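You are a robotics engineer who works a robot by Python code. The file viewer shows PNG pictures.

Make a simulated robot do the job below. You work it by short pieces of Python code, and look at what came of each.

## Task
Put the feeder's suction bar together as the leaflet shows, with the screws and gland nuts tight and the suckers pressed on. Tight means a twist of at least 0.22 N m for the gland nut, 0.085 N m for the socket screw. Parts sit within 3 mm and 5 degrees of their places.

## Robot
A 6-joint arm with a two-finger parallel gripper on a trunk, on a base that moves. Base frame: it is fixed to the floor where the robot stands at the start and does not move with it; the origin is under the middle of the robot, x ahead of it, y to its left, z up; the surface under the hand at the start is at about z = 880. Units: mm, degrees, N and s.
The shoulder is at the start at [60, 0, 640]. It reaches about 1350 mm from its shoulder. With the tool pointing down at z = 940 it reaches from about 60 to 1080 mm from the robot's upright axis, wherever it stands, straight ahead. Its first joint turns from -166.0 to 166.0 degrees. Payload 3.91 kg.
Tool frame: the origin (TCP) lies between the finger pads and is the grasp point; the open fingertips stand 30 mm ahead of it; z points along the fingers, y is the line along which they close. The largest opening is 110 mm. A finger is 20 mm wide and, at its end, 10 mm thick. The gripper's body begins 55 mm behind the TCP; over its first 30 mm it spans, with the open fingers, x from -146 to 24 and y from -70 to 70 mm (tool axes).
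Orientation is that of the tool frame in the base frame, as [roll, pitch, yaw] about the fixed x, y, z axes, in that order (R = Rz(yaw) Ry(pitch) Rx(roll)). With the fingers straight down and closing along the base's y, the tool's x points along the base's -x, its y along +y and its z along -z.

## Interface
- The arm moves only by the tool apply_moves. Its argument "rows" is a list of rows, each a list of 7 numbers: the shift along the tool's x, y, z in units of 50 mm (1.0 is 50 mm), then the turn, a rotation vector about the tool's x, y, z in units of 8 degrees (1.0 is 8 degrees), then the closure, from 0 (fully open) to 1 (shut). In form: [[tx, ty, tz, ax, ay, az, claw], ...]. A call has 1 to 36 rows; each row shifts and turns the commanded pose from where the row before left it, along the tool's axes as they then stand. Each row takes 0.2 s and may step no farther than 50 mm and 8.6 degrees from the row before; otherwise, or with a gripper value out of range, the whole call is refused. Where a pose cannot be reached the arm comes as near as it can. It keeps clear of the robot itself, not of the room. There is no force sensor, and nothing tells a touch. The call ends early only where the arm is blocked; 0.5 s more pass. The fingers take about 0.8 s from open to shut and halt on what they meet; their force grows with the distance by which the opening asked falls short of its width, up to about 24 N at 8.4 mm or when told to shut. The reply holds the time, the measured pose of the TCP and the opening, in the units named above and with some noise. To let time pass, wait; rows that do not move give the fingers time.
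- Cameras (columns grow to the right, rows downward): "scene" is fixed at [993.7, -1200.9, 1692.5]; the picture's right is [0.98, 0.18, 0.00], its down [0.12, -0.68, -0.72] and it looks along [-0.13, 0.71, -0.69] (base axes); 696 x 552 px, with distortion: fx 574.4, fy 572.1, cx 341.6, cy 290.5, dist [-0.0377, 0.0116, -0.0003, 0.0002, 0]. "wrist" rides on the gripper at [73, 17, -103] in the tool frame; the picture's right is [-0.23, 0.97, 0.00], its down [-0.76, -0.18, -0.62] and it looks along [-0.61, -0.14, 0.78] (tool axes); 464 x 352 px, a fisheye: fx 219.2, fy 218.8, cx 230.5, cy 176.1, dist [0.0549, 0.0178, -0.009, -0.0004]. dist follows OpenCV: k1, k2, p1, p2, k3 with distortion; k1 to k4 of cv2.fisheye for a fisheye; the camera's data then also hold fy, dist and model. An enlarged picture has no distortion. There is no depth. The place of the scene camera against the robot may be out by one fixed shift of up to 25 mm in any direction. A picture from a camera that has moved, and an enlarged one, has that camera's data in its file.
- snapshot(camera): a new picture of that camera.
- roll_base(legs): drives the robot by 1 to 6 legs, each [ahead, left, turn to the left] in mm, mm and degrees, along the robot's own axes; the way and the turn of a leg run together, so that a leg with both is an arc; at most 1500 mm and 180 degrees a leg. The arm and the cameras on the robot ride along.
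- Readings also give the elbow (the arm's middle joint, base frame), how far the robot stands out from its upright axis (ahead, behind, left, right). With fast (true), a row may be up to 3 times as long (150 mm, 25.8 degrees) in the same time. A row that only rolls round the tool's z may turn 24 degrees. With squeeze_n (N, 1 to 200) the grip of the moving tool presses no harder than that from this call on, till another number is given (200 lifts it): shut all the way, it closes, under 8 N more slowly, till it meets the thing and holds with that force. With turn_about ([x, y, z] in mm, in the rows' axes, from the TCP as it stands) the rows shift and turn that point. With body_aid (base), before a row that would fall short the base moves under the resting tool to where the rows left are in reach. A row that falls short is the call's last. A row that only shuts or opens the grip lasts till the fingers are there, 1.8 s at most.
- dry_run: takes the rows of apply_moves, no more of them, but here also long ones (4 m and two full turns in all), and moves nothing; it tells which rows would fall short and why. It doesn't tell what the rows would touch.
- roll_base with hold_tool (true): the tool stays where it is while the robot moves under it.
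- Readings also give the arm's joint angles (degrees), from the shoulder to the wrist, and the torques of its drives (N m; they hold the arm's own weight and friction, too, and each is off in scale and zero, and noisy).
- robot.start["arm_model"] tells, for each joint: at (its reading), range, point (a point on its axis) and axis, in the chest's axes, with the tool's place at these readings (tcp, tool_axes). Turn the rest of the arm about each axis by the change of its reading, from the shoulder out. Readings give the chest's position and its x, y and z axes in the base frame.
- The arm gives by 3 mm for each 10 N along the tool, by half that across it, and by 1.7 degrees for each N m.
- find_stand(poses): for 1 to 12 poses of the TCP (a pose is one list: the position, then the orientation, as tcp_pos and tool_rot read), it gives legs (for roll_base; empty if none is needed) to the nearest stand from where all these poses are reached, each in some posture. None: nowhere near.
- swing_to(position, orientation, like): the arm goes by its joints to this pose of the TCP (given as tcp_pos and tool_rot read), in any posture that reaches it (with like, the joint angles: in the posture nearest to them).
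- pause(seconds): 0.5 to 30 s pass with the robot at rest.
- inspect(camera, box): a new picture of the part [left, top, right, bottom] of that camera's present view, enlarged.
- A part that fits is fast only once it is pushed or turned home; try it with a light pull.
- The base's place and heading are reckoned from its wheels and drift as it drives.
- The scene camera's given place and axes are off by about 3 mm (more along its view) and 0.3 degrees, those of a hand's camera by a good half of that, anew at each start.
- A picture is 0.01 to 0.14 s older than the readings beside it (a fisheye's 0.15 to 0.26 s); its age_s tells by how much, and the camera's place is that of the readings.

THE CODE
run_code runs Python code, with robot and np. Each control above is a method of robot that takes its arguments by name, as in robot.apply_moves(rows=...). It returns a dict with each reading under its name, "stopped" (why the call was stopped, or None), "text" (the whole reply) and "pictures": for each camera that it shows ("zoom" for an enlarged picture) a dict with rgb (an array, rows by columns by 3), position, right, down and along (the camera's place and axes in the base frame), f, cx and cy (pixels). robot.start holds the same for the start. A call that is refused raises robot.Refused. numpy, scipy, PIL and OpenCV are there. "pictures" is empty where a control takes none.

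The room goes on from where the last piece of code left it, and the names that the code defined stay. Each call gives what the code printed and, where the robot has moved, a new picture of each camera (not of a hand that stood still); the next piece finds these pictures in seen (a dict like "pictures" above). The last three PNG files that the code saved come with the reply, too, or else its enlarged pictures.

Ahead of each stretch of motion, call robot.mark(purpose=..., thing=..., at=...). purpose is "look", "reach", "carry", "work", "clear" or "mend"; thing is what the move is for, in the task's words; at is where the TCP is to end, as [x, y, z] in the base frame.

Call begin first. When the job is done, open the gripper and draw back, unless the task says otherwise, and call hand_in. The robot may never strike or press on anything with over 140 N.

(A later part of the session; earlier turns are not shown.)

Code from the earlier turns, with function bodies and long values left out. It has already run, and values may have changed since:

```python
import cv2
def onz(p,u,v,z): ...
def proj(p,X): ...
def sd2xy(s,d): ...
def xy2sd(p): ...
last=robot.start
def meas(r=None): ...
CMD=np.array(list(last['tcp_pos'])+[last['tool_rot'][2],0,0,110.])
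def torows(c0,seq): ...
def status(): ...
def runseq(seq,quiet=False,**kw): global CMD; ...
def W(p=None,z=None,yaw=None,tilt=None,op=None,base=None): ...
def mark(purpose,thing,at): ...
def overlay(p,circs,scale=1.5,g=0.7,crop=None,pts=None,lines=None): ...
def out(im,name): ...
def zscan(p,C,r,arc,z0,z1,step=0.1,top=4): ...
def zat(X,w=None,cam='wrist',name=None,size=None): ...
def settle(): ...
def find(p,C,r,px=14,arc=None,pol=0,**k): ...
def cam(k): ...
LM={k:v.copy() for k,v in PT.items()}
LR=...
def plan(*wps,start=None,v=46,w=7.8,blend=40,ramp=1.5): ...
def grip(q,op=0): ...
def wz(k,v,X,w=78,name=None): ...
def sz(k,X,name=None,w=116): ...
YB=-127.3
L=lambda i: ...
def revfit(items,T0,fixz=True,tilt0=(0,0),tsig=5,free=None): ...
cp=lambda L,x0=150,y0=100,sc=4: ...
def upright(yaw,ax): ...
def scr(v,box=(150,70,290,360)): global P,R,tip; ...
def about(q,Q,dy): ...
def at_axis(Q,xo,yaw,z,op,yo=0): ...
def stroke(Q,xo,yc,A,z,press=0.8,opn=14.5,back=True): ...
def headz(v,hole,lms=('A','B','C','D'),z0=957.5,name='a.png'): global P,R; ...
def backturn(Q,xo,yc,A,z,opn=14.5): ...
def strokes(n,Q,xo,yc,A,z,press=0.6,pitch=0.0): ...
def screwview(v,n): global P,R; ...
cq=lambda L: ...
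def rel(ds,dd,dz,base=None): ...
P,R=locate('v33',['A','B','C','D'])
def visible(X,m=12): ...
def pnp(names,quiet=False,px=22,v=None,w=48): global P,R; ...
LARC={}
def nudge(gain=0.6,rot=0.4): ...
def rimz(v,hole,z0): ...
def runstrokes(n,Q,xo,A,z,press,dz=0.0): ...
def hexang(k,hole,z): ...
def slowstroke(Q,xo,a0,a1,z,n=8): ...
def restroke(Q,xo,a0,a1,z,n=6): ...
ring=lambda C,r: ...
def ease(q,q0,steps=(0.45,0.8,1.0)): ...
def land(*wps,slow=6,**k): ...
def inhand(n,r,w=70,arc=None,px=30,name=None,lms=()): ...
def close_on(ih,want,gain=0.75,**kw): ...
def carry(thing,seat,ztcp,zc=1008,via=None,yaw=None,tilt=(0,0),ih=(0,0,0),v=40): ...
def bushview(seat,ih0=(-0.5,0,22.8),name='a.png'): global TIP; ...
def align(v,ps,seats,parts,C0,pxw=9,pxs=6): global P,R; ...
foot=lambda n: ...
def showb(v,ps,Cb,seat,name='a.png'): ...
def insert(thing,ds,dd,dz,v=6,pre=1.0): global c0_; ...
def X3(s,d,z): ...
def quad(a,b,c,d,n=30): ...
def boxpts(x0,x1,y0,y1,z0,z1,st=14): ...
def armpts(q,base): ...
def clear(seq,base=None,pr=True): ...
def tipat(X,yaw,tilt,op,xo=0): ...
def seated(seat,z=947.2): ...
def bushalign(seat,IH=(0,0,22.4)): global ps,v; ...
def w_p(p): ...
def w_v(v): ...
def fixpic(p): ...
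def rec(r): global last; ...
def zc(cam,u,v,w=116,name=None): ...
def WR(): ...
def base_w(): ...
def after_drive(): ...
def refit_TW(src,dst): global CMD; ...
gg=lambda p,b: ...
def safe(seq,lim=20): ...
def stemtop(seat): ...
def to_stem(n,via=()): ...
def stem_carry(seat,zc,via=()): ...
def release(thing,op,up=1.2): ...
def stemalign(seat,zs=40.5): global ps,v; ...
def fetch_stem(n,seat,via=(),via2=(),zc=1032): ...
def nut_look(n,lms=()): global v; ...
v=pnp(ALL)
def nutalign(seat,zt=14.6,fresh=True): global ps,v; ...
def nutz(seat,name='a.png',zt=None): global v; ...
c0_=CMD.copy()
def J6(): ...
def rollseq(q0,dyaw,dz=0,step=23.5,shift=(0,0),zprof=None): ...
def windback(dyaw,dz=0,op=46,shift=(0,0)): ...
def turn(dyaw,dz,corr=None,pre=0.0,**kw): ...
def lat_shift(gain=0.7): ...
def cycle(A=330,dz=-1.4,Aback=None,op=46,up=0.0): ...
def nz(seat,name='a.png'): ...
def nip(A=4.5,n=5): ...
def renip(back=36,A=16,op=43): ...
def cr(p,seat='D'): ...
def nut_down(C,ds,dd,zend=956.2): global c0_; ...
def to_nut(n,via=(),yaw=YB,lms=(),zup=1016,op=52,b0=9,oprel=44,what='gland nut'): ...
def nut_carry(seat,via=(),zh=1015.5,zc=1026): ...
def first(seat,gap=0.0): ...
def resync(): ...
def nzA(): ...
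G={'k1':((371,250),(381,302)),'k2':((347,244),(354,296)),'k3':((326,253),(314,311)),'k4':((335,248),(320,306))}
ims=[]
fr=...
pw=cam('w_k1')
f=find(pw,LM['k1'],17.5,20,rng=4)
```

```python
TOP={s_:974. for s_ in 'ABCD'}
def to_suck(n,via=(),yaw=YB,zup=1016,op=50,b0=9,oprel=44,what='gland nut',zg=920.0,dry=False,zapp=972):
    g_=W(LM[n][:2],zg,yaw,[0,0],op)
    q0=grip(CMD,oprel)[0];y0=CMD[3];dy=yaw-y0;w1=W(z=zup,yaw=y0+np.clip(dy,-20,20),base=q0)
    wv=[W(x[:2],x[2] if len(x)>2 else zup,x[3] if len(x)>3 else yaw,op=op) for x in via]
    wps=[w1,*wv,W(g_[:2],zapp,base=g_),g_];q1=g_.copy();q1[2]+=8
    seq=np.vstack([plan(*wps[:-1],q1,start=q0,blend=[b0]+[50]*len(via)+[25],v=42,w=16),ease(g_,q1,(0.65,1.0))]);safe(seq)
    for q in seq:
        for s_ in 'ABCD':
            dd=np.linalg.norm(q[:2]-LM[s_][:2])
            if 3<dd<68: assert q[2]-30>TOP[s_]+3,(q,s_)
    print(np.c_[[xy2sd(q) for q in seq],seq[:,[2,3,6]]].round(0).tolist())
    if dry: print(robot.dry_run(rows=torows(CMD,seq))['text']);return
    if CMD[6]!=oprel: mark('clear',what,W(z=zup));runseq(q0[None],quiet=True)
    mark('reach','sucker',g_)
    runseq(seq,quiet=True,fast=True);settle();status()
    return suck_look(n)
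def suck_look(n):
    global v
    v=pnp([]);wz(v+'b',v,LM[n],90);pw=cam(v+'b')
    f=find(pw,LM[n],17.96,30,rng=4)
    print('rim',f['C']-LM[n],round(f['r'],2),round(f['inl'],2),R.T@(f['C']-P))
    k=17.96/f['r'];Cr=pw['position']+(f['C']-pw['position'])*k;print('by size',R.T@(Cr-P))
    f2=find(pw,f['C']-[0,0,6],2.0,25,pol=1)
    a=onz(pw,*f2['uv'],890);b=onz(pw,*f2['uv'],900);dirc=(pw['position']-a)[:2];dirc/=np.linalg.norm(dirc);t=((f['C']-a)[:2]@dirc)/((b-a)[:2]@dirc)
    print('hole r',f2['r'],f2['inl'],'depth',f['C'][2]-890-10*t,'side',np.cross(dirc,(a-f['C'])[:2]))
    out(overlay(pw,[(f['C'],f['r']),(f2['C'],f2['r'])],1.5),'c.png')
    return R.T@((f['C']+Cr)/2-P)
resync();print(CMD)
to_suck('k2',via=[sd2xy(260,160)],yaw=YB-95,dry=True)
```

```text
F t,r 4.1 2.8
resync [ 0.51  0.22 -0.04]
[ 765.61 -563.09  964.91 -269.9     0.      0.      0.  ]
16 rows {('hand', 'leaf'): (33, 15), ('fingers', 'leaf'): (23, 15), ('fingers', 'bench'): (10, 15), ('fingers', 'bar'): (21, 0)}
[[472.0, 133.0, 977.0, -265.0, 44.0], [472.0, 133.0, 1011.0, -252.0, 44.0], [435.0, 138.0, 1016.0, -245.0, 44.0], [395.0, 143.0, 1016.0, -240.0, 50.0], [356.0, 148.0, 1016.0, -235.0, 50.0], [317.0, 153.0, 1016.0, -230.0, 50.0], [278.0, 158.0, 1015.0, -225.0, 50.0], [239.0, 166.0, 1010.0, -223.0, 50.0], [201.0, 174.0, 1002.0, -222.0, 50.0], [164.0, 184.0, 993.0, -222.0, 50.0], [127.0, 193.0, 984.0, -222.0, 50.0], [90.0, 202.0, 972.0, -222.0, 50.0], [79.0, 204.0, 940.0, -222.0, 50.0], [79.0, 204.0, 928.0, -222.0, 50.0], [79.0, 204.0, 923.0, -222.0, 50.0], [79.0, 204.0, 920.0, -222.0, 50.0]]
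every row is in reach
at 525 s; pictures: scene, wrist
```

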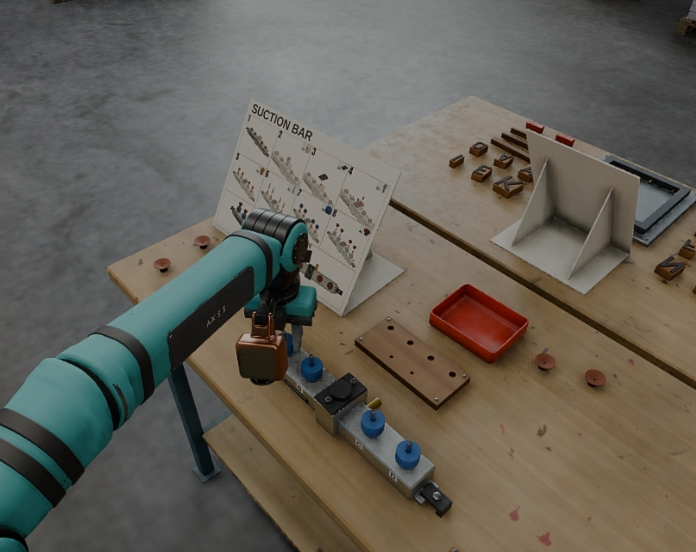

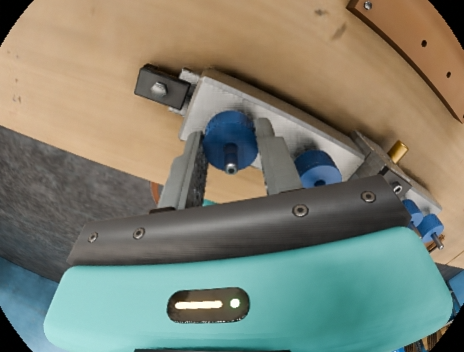

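```python
ih=to_suck('k2',via=[sd2xy(260,160)],yaw=YB-95,op=52)
```

```text
16 rows {('hand', 'leaf'): (33, 15), ('fingers', 'leaf'): (22, 15), ('fingers', 'bench'): (10, 15), ('fingers', 'bar'): (21, 0)}
[[472.0, 133.0, 977.0, -265.0, 44.0], [472.0, 133.0, 1011.0, -252.0, 44.0], [435.0, 138.0, 1016.0, -245.0, 44.0], [395.0, 143.0, 1016.0, -240.0, 52.0], [356.0, 148.0, 1016.0, -235.0, 52.0], [317.0, 153.0, 1016.0, -230.0, 52.0], [278.0, 158.0, 1015.0, -225.0, 52.0], [239.0, 166.0, 1010.0, -223.0, 52.0], [201.0, 174.0, 1002.0, -222.0, 52.0], [164.0, 184.0, 993.0, -222.0, 52.0], [127.0, 193.0, 984.0, -222.0, 52.0], [90.0, 202.0, 972.0, -222.0, 52.0], [79.0, 204.0, 940.0, -222.0, 52.0], [79.0, 204.0, 928.0, -222.0, 52.0], [79.0, 204.0, 923.0, -222.0, 52.0], [79.0, 204.0, 920.0, -222.0, 52.0]]
t 529.7 tcp [ 496.89 -265.91  918.4 ] sd [ 78.21 205.08] meas-cmd [-0.29  1.07 -1.6 ] rot [-0.14 -0.01  0.13] open 51.8 stop None
   J [-48.2, 19.0, 0.0, 81.7, 0.0, 79.1, 143.3] T [1.1, -44.01, 0.27, -19.75, -0.04, -0.08, 0.0]
u161 [] P [ 497.35 -265.29  919.6 ] err s,d,z [-0.9   1.44 -0.4 ] rot [-0.17  0.01  0.06] res 0.00
rim [0.86 2.44 0.  ] 17.94 0.79 [ 0.02  1.07 20.8 ]
by size [-0.05  1.06 20.92]
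hole r 1.9487481986177486 1.0 depth 5.467161643378097 side 0.013878408205849957
at 530 s; pictures: scene, wrist, c.png
```

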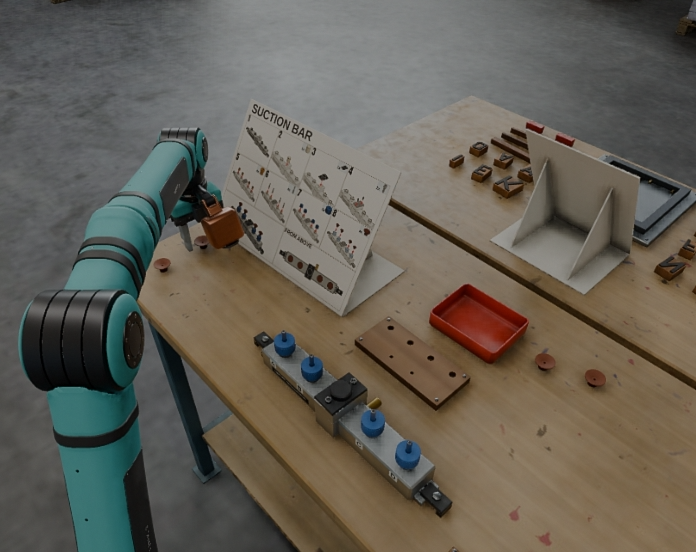

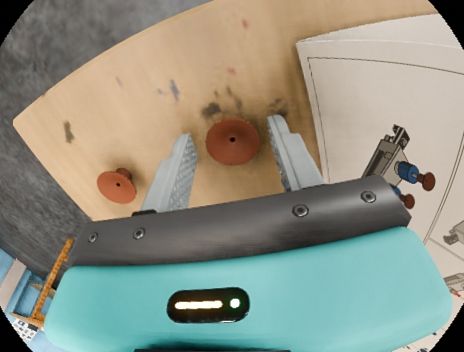

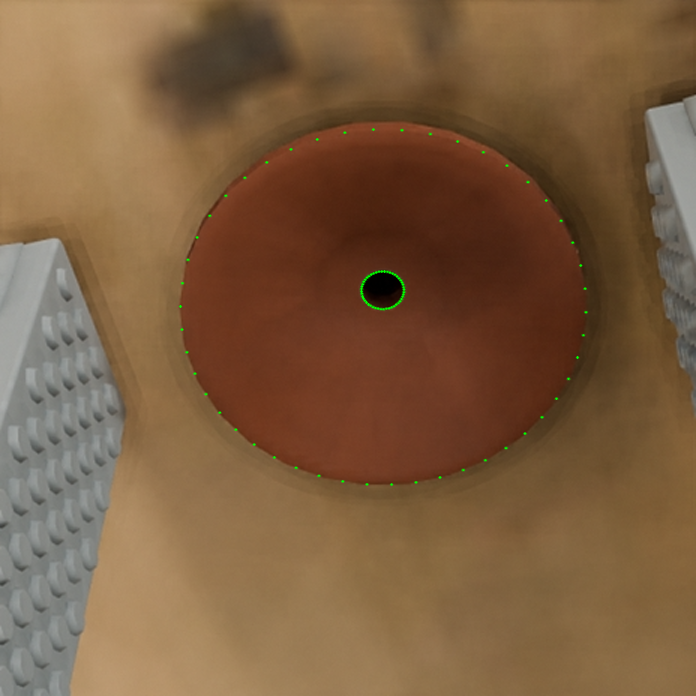

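```python
for s_ in 'ABCD':
    sz('free'+s_,np.r_[LM[s_][:2],965]);p=cam('free'+s_)
    f=find(p,np.r_[LM[s_][:2],973.3],1.9,5,arc=(-180,180));g=find(p,np.r_[LM[s_][:2],951.8],17.75,4,arc=(-130,130),fixr=True)
    print(s_,'tip',xy2sd(f['C'])-xy2sd(LM[s_]),round(f['r'],2),round(f['inl'],2),'nut',xy2sd(g['C'])-xy2sd(LM[s_]),round(g['inl'],2))
def centre(ih,want=(0,0,20.5),gain=0.8):
    d=R@((np.array(ih)-want)*[gain,gain,0.6]);g_=W(CMD[:3]+d);mark('reach','sucker',g_);runseq([g_],quiet=True);settle()
nudge(0.7);centre(ih);ih=suck_look('k2')
```

```text
A tip [-0.91  0.72] 1.76 0.96 nut [ 0.23 -0.1 ] 0.79
B tip [-1.22  0.57] 2.21 0.52 nut [ 0.13 -0.17] 0.83
C tip [-0.76  0.04] 1.77 1.0 nut [ 0.03 -0.25] 0.72
D tip [-0.58  0.44] 1.79 1.0 nut [-0.14 -0.24] 0.7
u162 [] P [ 497.41 -264.75  919.84] err s,d,z [-0.62  0.05  0.34] rot [-0.03 -0.   -0.01] res 0.00
rim [-0.17  2.72  0.  ] 18.07 0.53 [ 0.65  0.13 21.05]
by size [ 1.06  0.22 20.32]
hole r 1.946911819801625 1.0 depth 5.15624448211144 side 0.06073265090849278
at 531 s; pictures: scene, wrist, c.png
```

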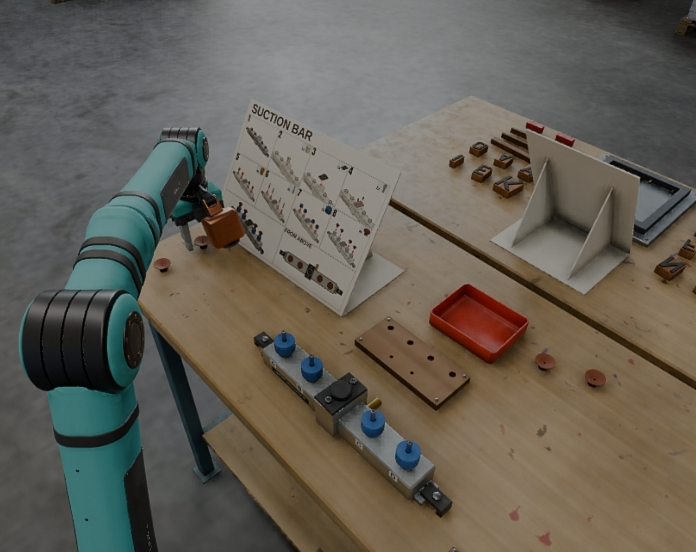

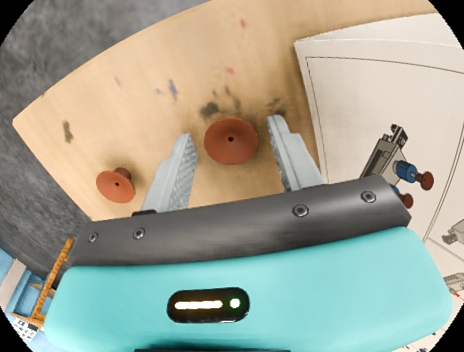

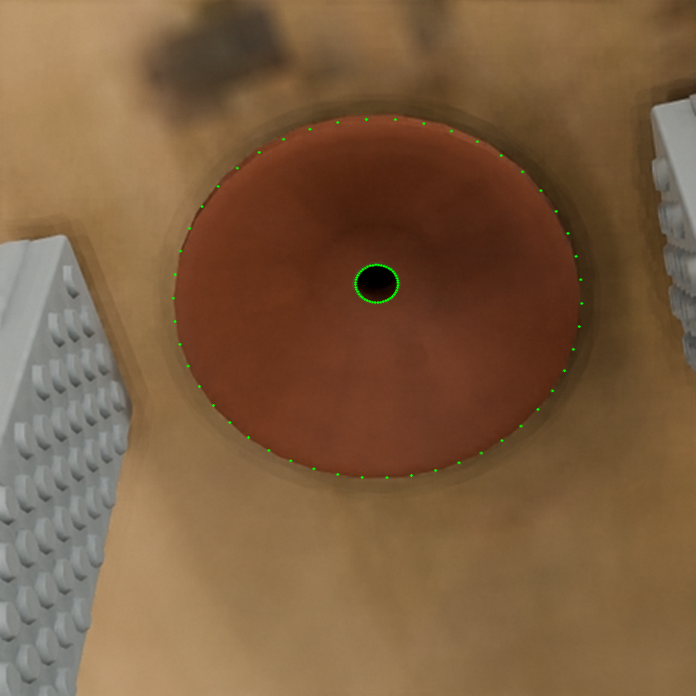

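```python
def suck_carry(seat,via=(),zh=1019.5,zc=1029,z1=1000,dry=False,w=10):
    h=W(LM[seat][:2],zh,YB,[0,0])
    wv=[W(x[:2],x[2],x[3],[0,0]) for x in via]
    seq=land(W(z=z1),*wv,W(h[:2],zc,base=h),h,blend=[50]+[60]*len(via)+[7],v=40,w=min(w,8.2),slow=4);safe(seq)
    for q in seq:
        for s_ in 'ABCD':
            if np.linalg.norm(q[:2]-LM[s_][:2])<(50 if s_==seat else 65): assert q[2]-39.3>TOP[s_]+4,(q,s_)
    print(np.c_[[xy2sd(q) for q in seq],seq[:,[2,3]]].round(0).tolist())
    if dry: return
    mark('carry','sucker',h);runseq(seq,quiet=True);settle();status()
def suck_grip():
    mark('reach','sucker',CMD);runseq(grip(CMD),quiet=True);print('gripped',last['opening']);assert 31<last['opening']<37.5
viaA=[np.r_[sd2xy(230,140),1022,YB-62]]
suck_carry('A',via=viaA,z1=985,dry=True)
suck_grip();ih=suck_look('k2')
```

```text
17 rows {('hand', 'leaf'): (37, 0), ('fingers', 'leaf'): (27, 0), ('fingers', 'bench'): (22, 0), ('fingers', 'bar'): (49, 16)}
[[79.0, 206.0, 932.0, -222.0], [85.0, 204.0, 966.0, -221.0], [110.0, 192.0, 992.0, -215.0], [145.0, 177.0, 1001.0, -208.0], [180.0, 162.0, 1010.0, -200.0], [215.0, 150.0, 1017.0, -192.0], [248.0, 142.0, 1021.0, -184.0], [280.0, 139.0, 1023.0, -176.0], [311.0, 138.0, 1024.0, -168.0], [342.0, 137.0, 1025.0, -160.0], [374.0, 136.0, 1026.0, -152.0], [405.0, 135.0, 1027.0, -145.0], [436.0, 134.0, 1028.0, -137.0], [464.0, 133.0, 1029.0, -129.0], [472.0, 133.0, 1024.0, -127.0], [472.0, 133.0, 1021.0, -127.0], [472.0, 133.0, 1020.0, -127.0]]
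gripped 34.6
u163 [] P [ 497.05 -265.47  920.16] err s,d,z [-0.48 -0.74  0.67] rot [0.08 0.04 0.08] res 0.00
rim [-0.37  1.51  0.  ] 18.33 0.6 [ 0.16 -0.15 21.37]
by size [ 1.62  0.19 18.79]
hole r 1.9614834583838607 1.0 depth 4.941715671453421 side -0.06399583441286938
at 532 s; pictures: scene, wrist, c.png
```

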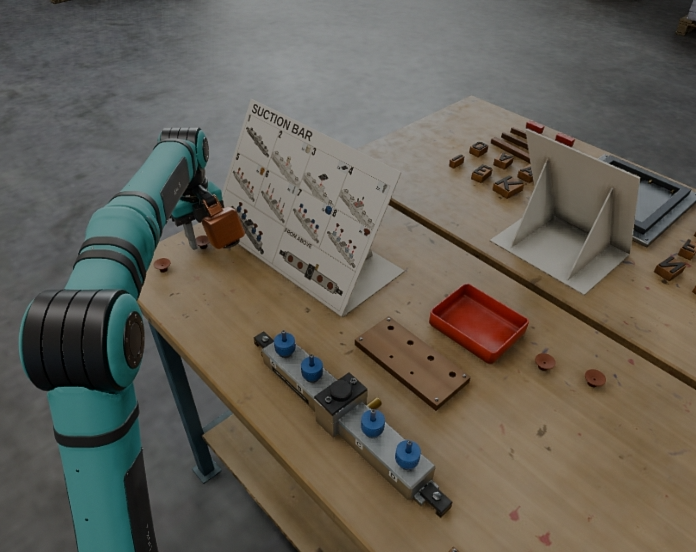

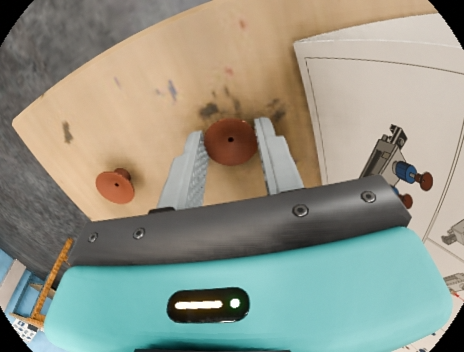

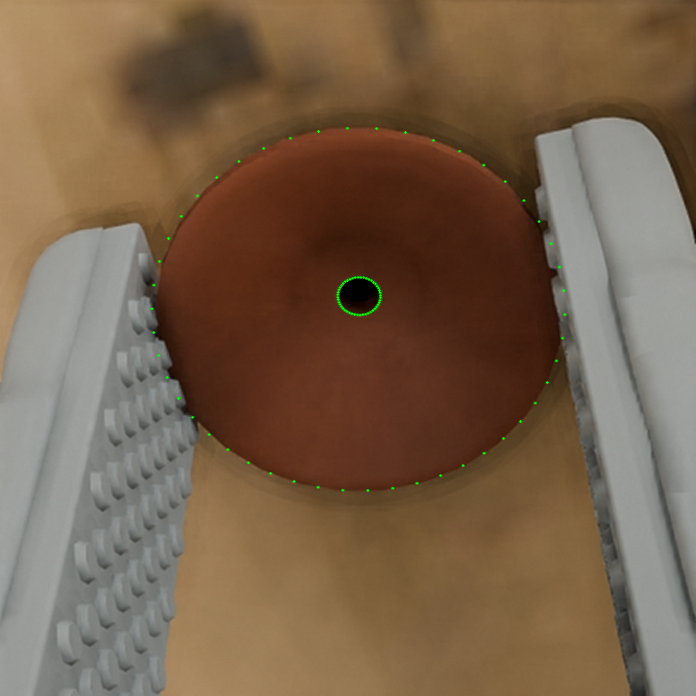

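```python
suck_carry('A',via=viaA,z1=985)
v=pnp(['shF','shR']);wz(v+'b',v,P+R@[0,0,40],110);sz(v+'s',np.r_[LM['A'][:2],978]);ps=cam(v+'s')
u,w=proj(ps,np.r_[LM['A'][:2],975])[0]
out(np.hstack([overlay(cam(v+'b'),[],1.5),cv2.resize(overlay(ps,[],3.5,g=0.55,crop=(round(u)-86,round(w)-100,round(u)+86,round(w)+100)),(600,696))]),'a.png')
```

```text
17 rows {('hand', 'leaf'): (37, 0), ('fingers', 'leaf'): (36, 0), ('fingers', 'bench'): (22, 0), ('fingers', 'bar'): (44, 16)}
[[79.0, 206.0, 932.0, -222.0], [85.0, 204.0, 966.0, -221.0], [110.0, 192.0, 992.0, -215.0], [145.0, 177.0, 1001.0, -208.0], [180.0, 162.0, 1010.0, -200.0], [215.0, 150.0, 1017.0, -192.0], [248.0, 142.0, 1021.0, -184.0], [280.0, 139.0, 1023.0, -176.0], [311.0, 138.0, 1024.0, -168.0], [342.0, 137.0, 1025.0, -160.0], [374.0, 136.0, 1026.0, -152.0], [405.0, 135.0, 1027.0, -145.0], [436.0, 134.0, 1028.0, -137.0], [464.0, 133.0, 1029.0, -129.0], [472.0, 133.0, 1024.0, -127.0], [472.0, 133.0, 1021.0, -127.0], [472.0, 133.0, 1020.0, -127.0]]
t 536.1 tcp [ 763.1 -562.4 1019. ] sd [469.9  131.92] meas-cmd [-1.91  0.53 -0.5 ] rot [-0.18  0.26  0.03] open 34.6 stop None
   J [-23.4, -10.2, 0.0, 105.6, 0.2, 84.6, 23.4] T [1.29, -15.41, 0.4, -20.11, 0.02, -0.31, 0.01]
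u164 ['shF', 'shR'] P [ 763.35 -562.3  1018.37] err s,d,z [-1.7  -0.52 -1.13] rot [-0.11  0.22 -0.07] res 1.40
at 536 s; pictures: scene, wrist, a.png
```

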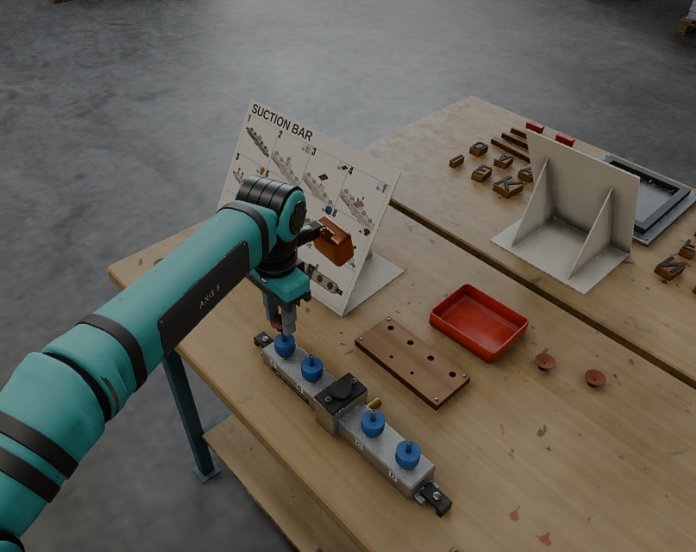

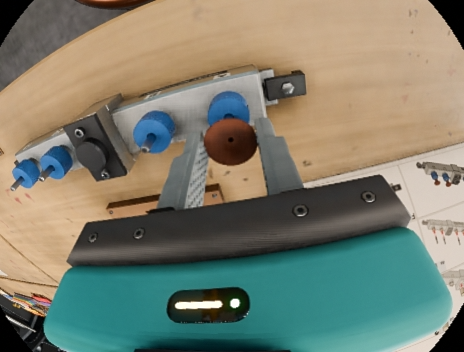

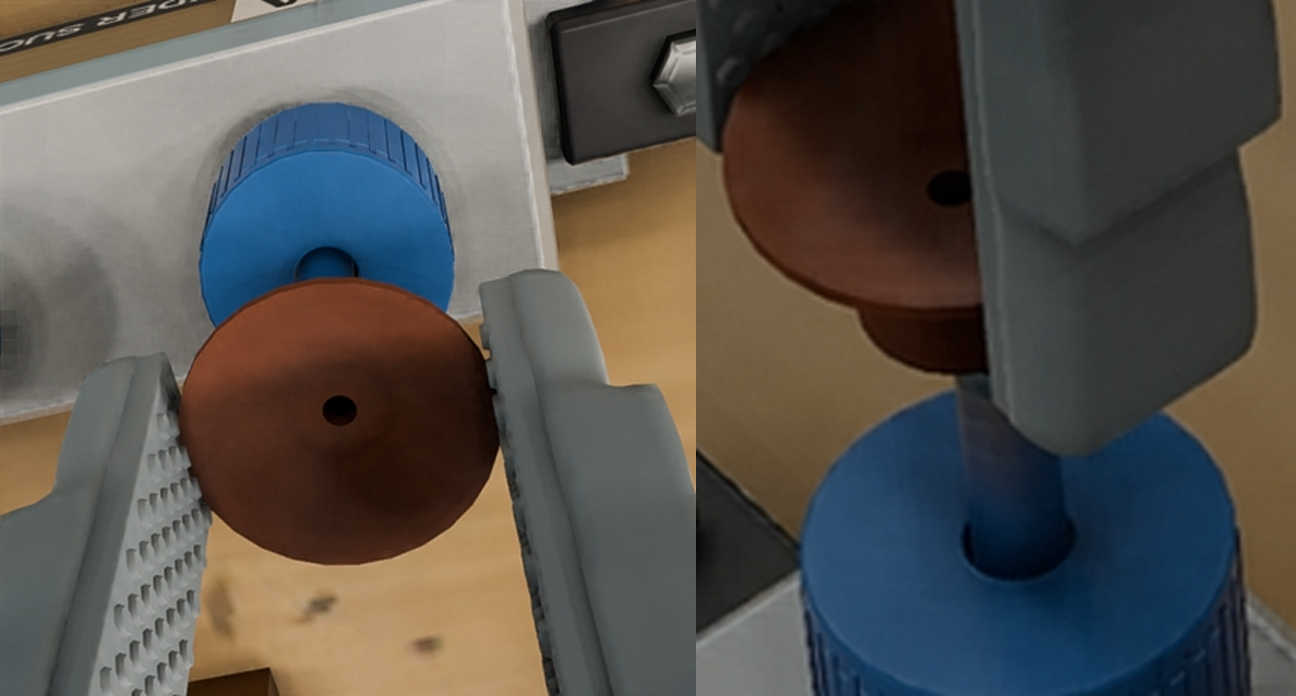

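```python
for s_ in 'ABCD':
    LM['n'+s_]=np.r_[LM[s_][:2],951.8];LR['n'+s_]=(17.75,0);LARC['n'+s_]=(-120,120)
def suckalign(seat,zt=21.0,fresh=True,neckarc=(-75,5)):
    global v,ps
    if fresh:
        v=pnp(['shF','shR']);wz(v+'b',v,P+R@[0,0,40],110);sz(v+'s',np.r_[LM[seat][:2],978])
    ps=cam(v+'s');pw=cam(v+'b');N=LM['n'+seat]
    f=find(pw,P+R@[0,0,zt+5.5],1.95,22,pol=1);C0=f['C']+[0,0,5.5];print('hole in hand',R.T@(f['C']-P),f['r'],f['inl'])
    C=align(v,ps,[(N,17.75,(-100,100))],[(5.5,1.95,(-180,180),(-180,180)),(0,17.96,((100,260),),None),(18.4,8.35,None,neckarc)],C0,pxw=4,pxs=7)
    pw=cam(v+'b')
    fr=find(pw,C,17.96,3,arc=((110,250),(-50,50)),fixr=True);fn=find(ps,C-[0,0,18.4],8.35,3,arc=neckarc,fixr=True);fh=find(ps,C-[0,0,5.5],1.95,3,fixr=True)
    print('rim',xy2sd(fr['C'])-xy2sd(C),'neck',xy2sd(fn['C'])-xy2sd(C),round(fn['inl'],2),'hole',xy2sd(fh['C'])-xy2sd(C))
    off=xy2sd(C)-xy2sd(LM[seat]);print('off',off,'gap',C[2]-18.4-974.4)
    cs=[(C,17.96),(C-[0,0,5.5],1.95),(C-[0,0,18.4],8.35),(N,17.75),(N,4.5)];u,w=proj(ps,np.r_[LM[seat][:2],975])[0]
    a=overlay(pw,cs,1.5);b=overlay(ps,cs,3.5,g=0.55,crop=(round(u)-86,round(w)-100,round(u)+86,round(w)+100));out(np.hstack([a,cv2.resize(b,(600,696))]),'a.png')
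    return C,off
C,off=suckalign('A',fresh=False)
```

```text
hole in hand [-0.08 -0.1  26.5 ] 1.9281556983788328 1.0
  res [ 0.1 -0.4  0.1 -0.1 -0.5  0.4 -0.1  0.1  0.6 -0.3  1.6 -0.3 -1.4  0.5] [('w', 'seat', 0.61), ('w', 5.5, 1.0), ('s', 5.5, 0.82), ('w', 0, 0.91), ('s', 18.4, 1.0)]
  C [ 762.36 -562.9   998.97] in hand [ 0.73  0.1  19.59] hand err [-2.06  0.59 -0.94]
rim [-0.03 -0.27] neck [-0.01 -0.08] 1.0 hole [-0.01  0.1 ]
off [-2.12 -1.6 ] gap 6.174497342643008
at 536 s; pictures: a.png
```

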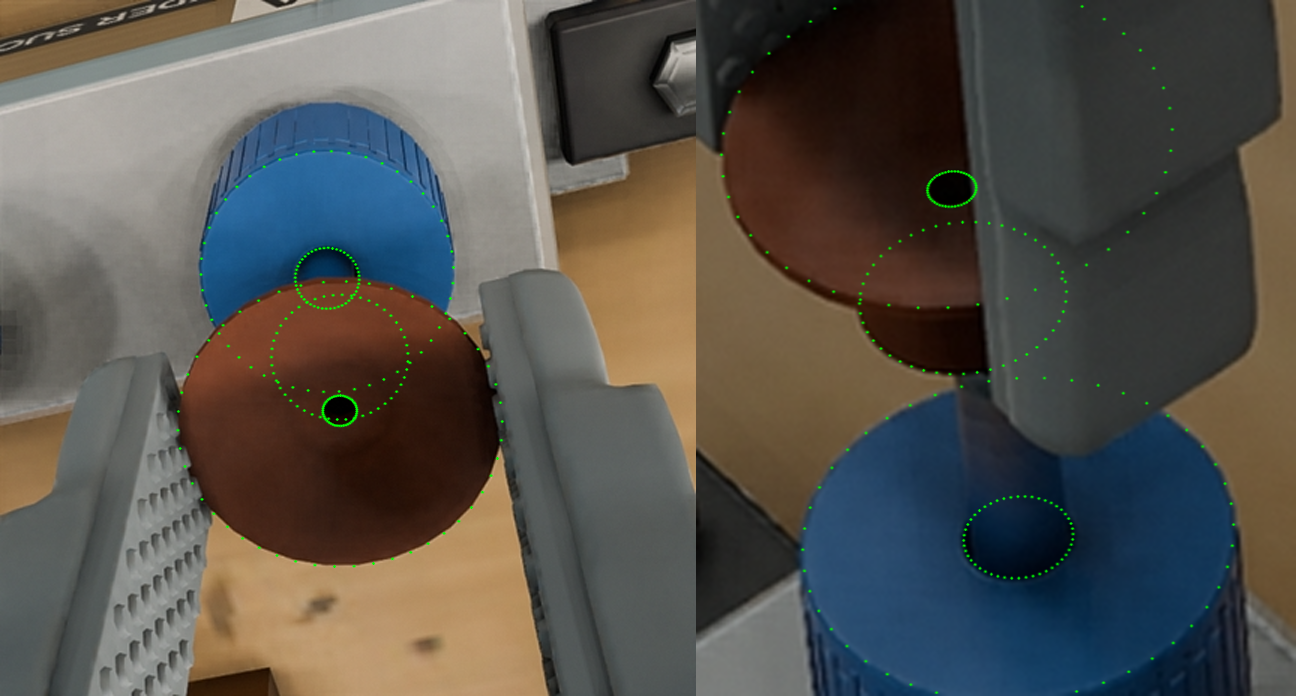

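```python
def approach(seat,C,off,gap=2.0,gain=1.0):
    global c0_
    CMD[:3]=P;c0_=CMD.copy();dz=-(C[2]-18.4-974.4-gap);t=rel(-off[0]*gain,-off[1]*gain,dz);mark('carry','sucker',t)
    runseq([rel(-off[0]*gain*0.8,-off[1]*gain*0.8,dz*0.55),t],quiet=True);settle();status()
approach('A',C,off,gain=0.95)
C,off=suckalign('A',zt=19.6)
```

```text
t 537.9 tcp [ 766.7  -562.45 1014.9 ] sd [472.78 134.07] meas-cmd [ 1.22 -0.09  0.52] rot [-0.18  0.26  0.03] open 34.6 stop None
   J [-23.1, -10.1, 0.0, 106.0, 0.2, 84.2, 23.1] T [1.08, -15.37, 0.28, -19.92, 0.02, -0.35, -0.04]
u165 ['shF', 'shR'] P [ 765.88 -562.24 1014.48] err s,d,z [0.25 0.33 0.1 ] rot [-0.08  0.27 -0.12] res 0.97
hole in hand [ 0.7   0.08 25.1 ] 1.9095049336073717 1.0
  skip seat 0.5454545454545454
  res [ 0.  -1.3 -0.4  0.4 -0.   0.7  0.7 -0.6  1.  -0.5 -0.8  0.5] [('w', 5.5, 1.0), ('s', 5.5, 0.83), ('w', 0, 0.85), ('s', 18.4, 1.0)]
  C [ 764.96 -563.09  995.05] in hand [ 1.01  0.17 19.38] hand err [0.32 0.   0.04]
rim [-0.02 -0.14] neck [ 0.03 -0.14] 1.0 hole [-0.02  0.09]
off [ 0.06 -0.16] gap 2.2459566916701306
at 538 s; pictures: scene, wrist, a.png
```

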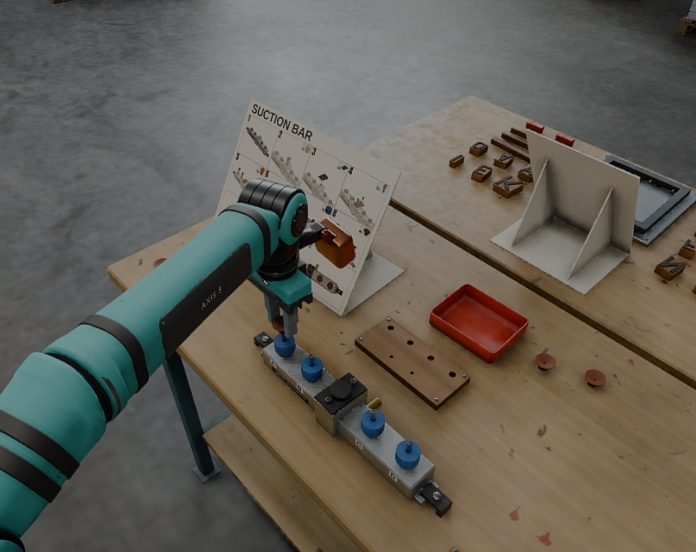

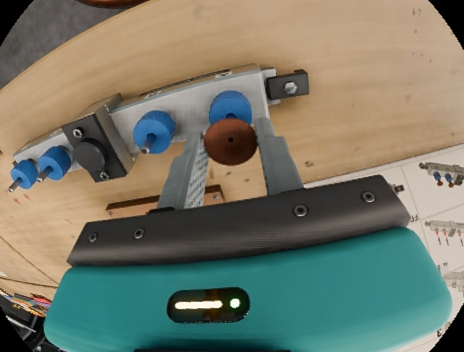

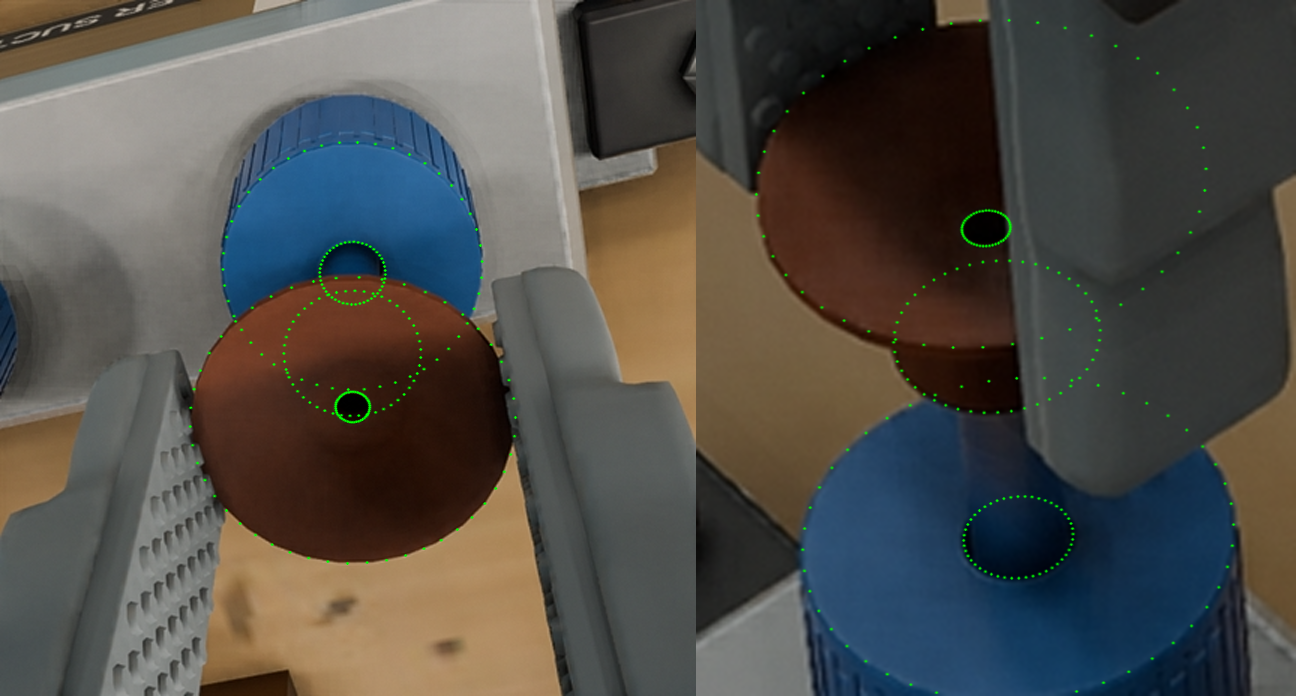

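```python
def Fz():
    T=last['joint torques'];return (T[3]+20.0-1.32*(T[5]+0.33))/0.54
def suckz(seat,name=None,z0=None):
    global v
    sz('kz',np.r_[LM[seat][:2],972]);ps=cam('kz');p,_=meas();z0=p[2]-19.5 if z0 is None else z0
    fh=find(ps,np.r_[LM[seat][:2],z0-5.5],1.95,16,pol=1)
    dirc=(ps['position']-LM[seat])[:2];dirc/=np.linalg.norm(dirc);a=onz(ps,*fh['uv'],970);b=onz(ps,*fh['uv'],980);t=((LM[seat]-a)[:2]@dirc)/((b-a)[:2]@dirc)
    zr=970+10*t+5.5;side=dirc[0]*(a-LM[seat])[1]-dirc[1]*(a-LM[seat])[0]
    nb=zscan(ps,LM[seat],8.35,(-50,0),zr-22,zr-15,top=1)
    print('rim z %.2f side %.2f (r %.2f inl %.2f) neck bottom'%(zr,side,fh['r'],fh['inl']),nb,'engaged %.1f'%(974.4-zr+18.4),'Fz %.1f'%Fz(),'cmd z %.1f meas %.1f'%(CMD[2],p[2]))
    if name:
        pw=zat(np.r_[LM[seat][:2],970],110);C=np.r_[LM[seat][:2],zr];cs=[(C,17.96),(C-[0,0,18.4],8.35)];u,w=proj(ps,np.r_[LM[seat][:2],970])[0]
        b=overlay(ps,cs,3.5,g=0.55,crop=(round(u)-86,round(w)-100,round(u)+86,round(w)+100));out(np.hstack([overlay(pw,[],1.5),cv2.resize(b,(600,696))]),name)
    return zr
def push(dz,step=2.2,ds=0,dd=0,thing='sucker'):
    global c0_
    c0_=CMD.copy();n=int(np.ceil(abs(dz)/step));seq=np.array([rel(ds,dd,-dz*(i+1)/n) for i in range(n)]);mark('work',thing,seq[-1]);runseq(seq,quiet=True);settle()
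CMD[:3]=P
push(7.0,dd=0.1);suckz('A','a.png');status()
```

```text
rim z 986.19 side 0.94 (r 1.93 inl 0.91) neck bottom [(968.2, 45.0)] engaged 6.6 Fz 0.0 cmd z 1007.4 meas 1006.1
t 539.6 tcp [ 767.91 -562.83 1006.1 ] sd [473.97 134.5 ] meas-cmd [ 2.04 -0.55 -1.32] rot [-0.18  0.26  0.03] open 34.6 stop None
   J [-22.9, -10.1, 0.0, 106.8, 0.2, 83.4, 22.9] T [1.05, -15.7, 0.33, -20.08, -0.04, -0.4, -0.01]
at 540 s; pictures: scene, wrist, a.png
```

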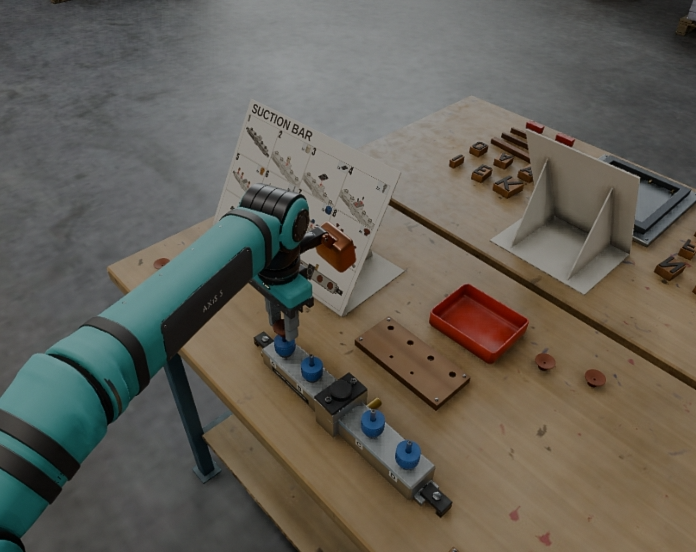

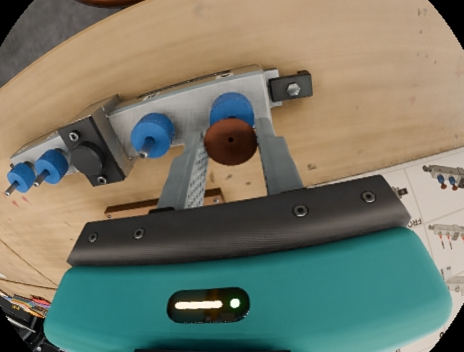

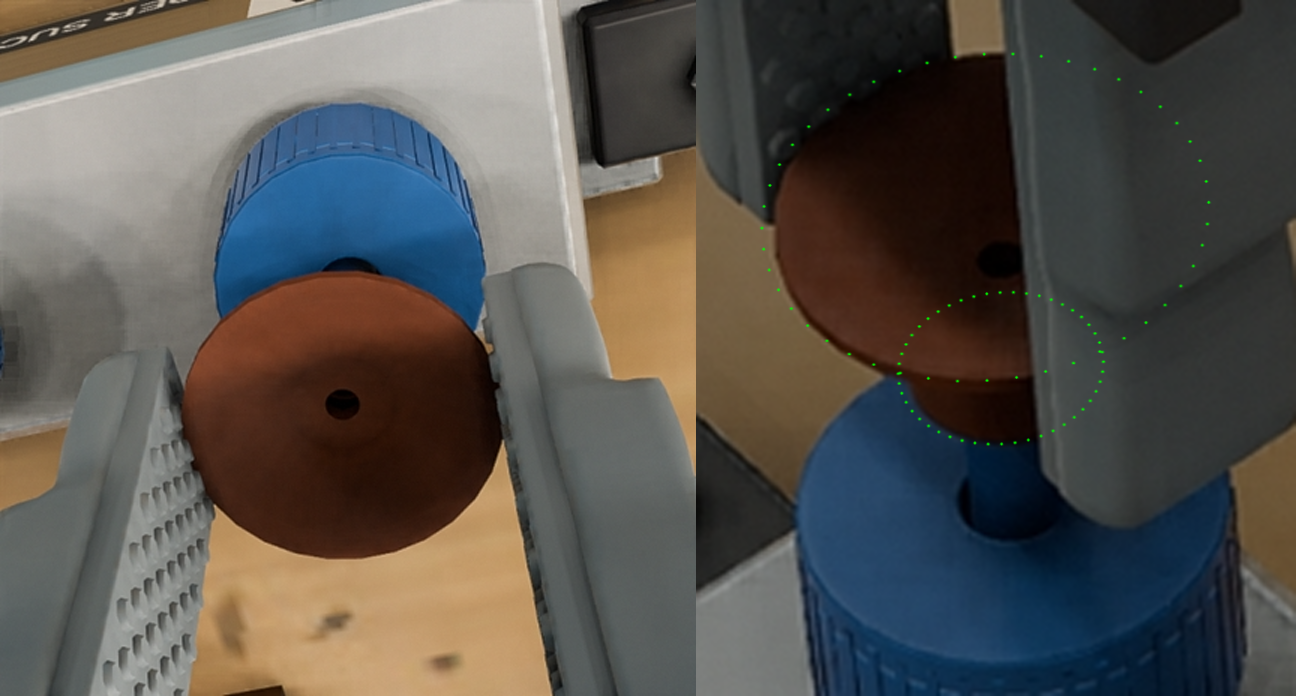

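```python
push(4.0,step=1.4,ds=-0.5,dd=-0.5);suckz('A','a.png');status()
```

```text
rim z 983.41 side -0.08 (r 1.91 inl 0.85) neck bottom [(964.8, 47.2)] engaged 9.4 Fz 1.5 cmd z 1003.4 meas 1003.5
t 541.0 tcp [ 766.1  -562.26 1003.5 ] sd [472.19 133.86] meas-cmd [0.94 0.11 0.08] rot [-0.04  0.28  0.03] open 34.6 stop None
   J [-23.0, -10.2, 0.0, 107.2, 0.2, 83.0, 23.1] T [1.11, -14.62, 0.31, -18.97, 0.04, -0.18, -0.03]
at 541 s; pictures: scene, wrist, a.png
```

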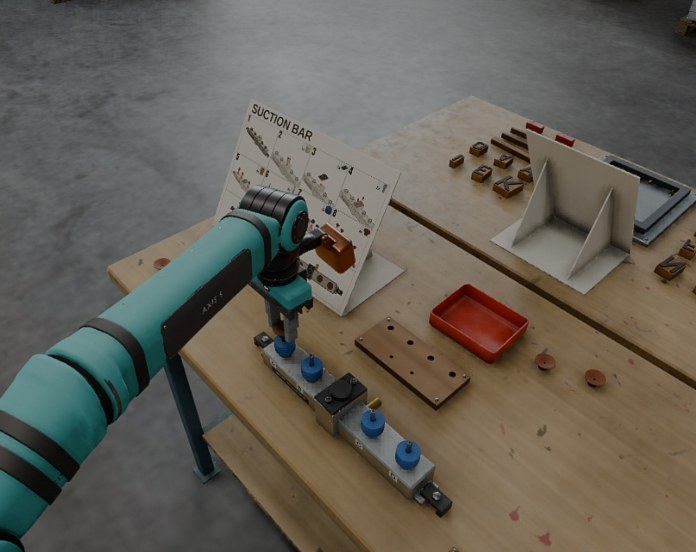

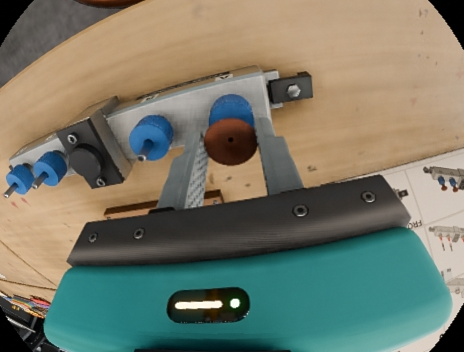

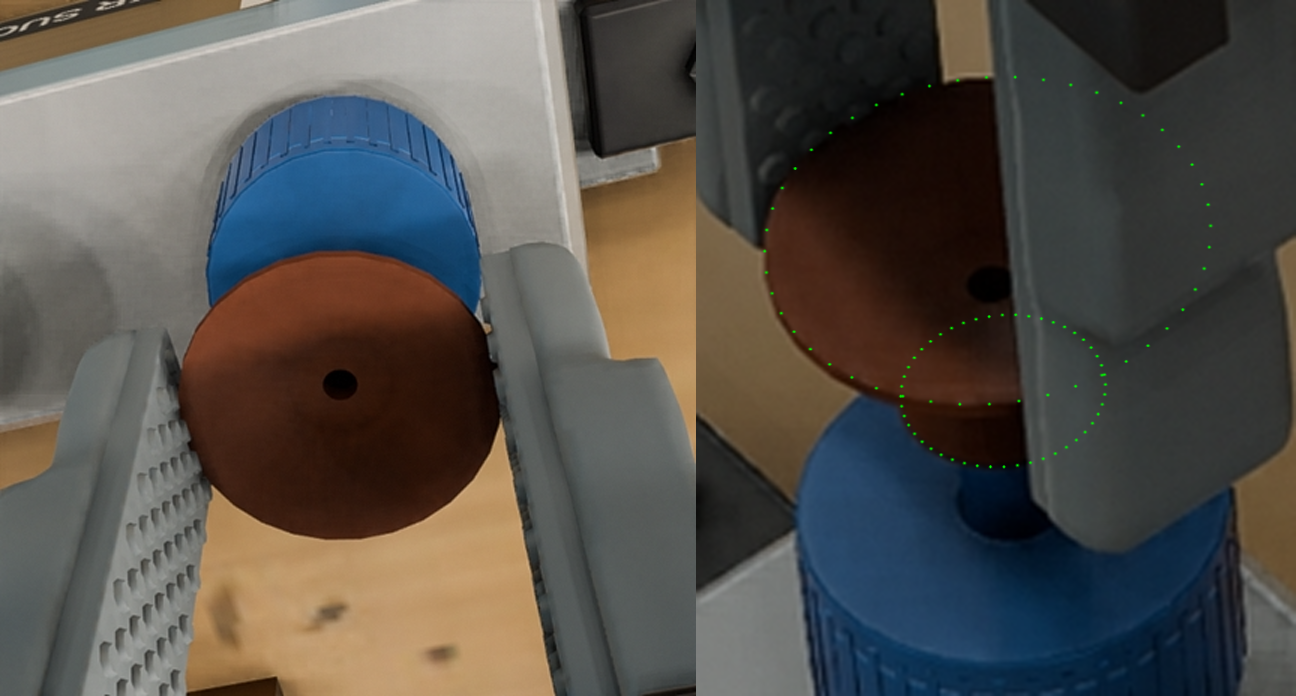

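```python
push(3.5,step=1.2);suckz('A','a.png');status()
```

```text
rim z 982.08 side -0.19 (r 1.95 inl 0.84) neck bottom [(963.5, 42.9)] engaged 10.7 Fz 7.9 cmd z 999.9 meas 1003.9
t 542.3 tcp [ 765.01 -563.27 1003.9 ] sd [471.95 132.39] meas-cmd [-0.15 -0.9   3.98] rot [0.16 0.38 0.03] open 34.6 stop None
   J [-22.9, -10.3, 0.0, 107.4, 0.4, 82.7, 22.9] T [1.67, -11.78, 0.44, -15.2, -0.28, 0.08, 0.0]
at 542 s; pictures: scene, wrist, a.png
```

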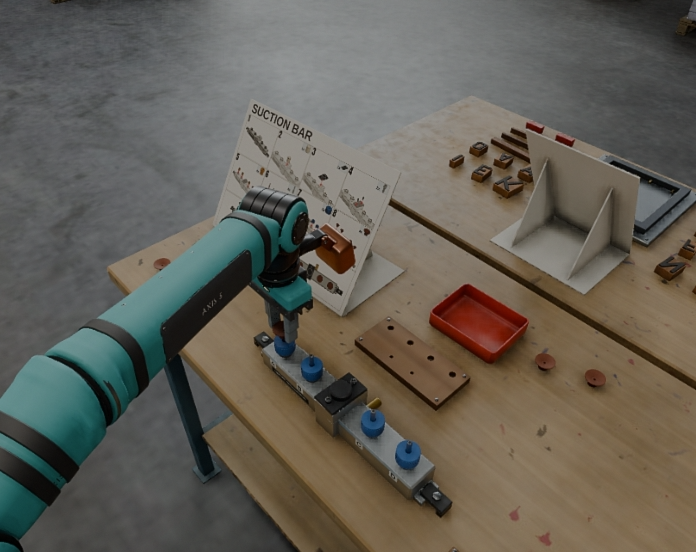

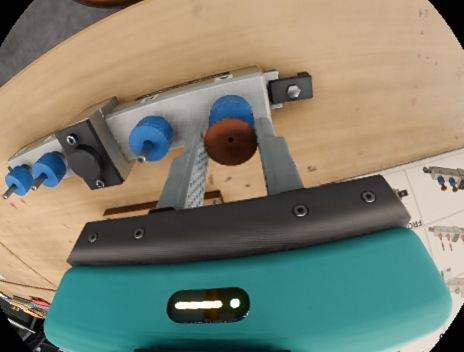

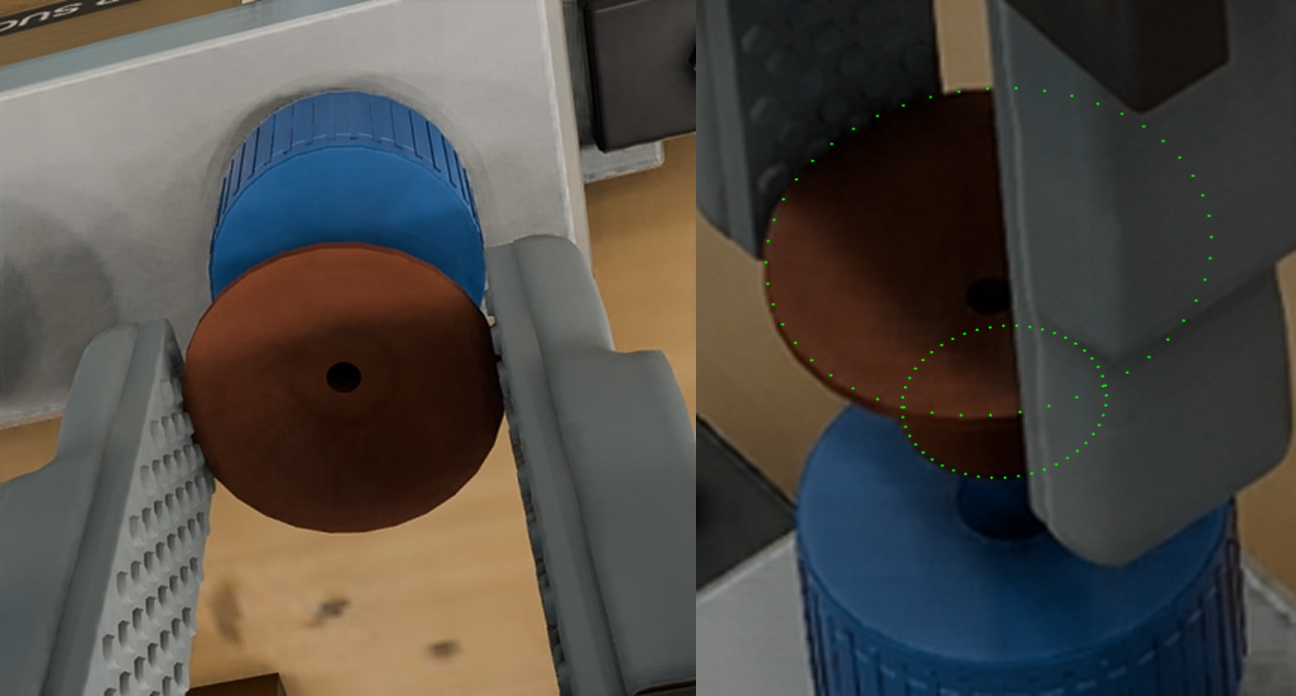

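```python
push(3.0,step=1.0,ds=0.0,dd=0.3);suckz('A','a.png',z0=981.5);status()
```

```text
rim z 981.97 side 0.01 (r 1.95 inl 0.82) neck bottom [(963.5, 44.4)] engaged 10.8 Fz 15.9 cmd z 996.9 meas 1003.8
t 543.5 tcp [ 765.21 -563.17 1003.8 ] sd [472.04 132.59] meas-cmd [-0.13 -1.04  6.88] rot [0.08 0.44 0.03] open 34.6 stop None
   J [-22.9, -10.2, 0.0, 107.3, 0.4, 82.7, 22.9] T [1.84, -7.85, 0.29, -11.26, -0.38, -0.22, 0.0]
at 544 s; pictures: scene, wrist, a.png
```

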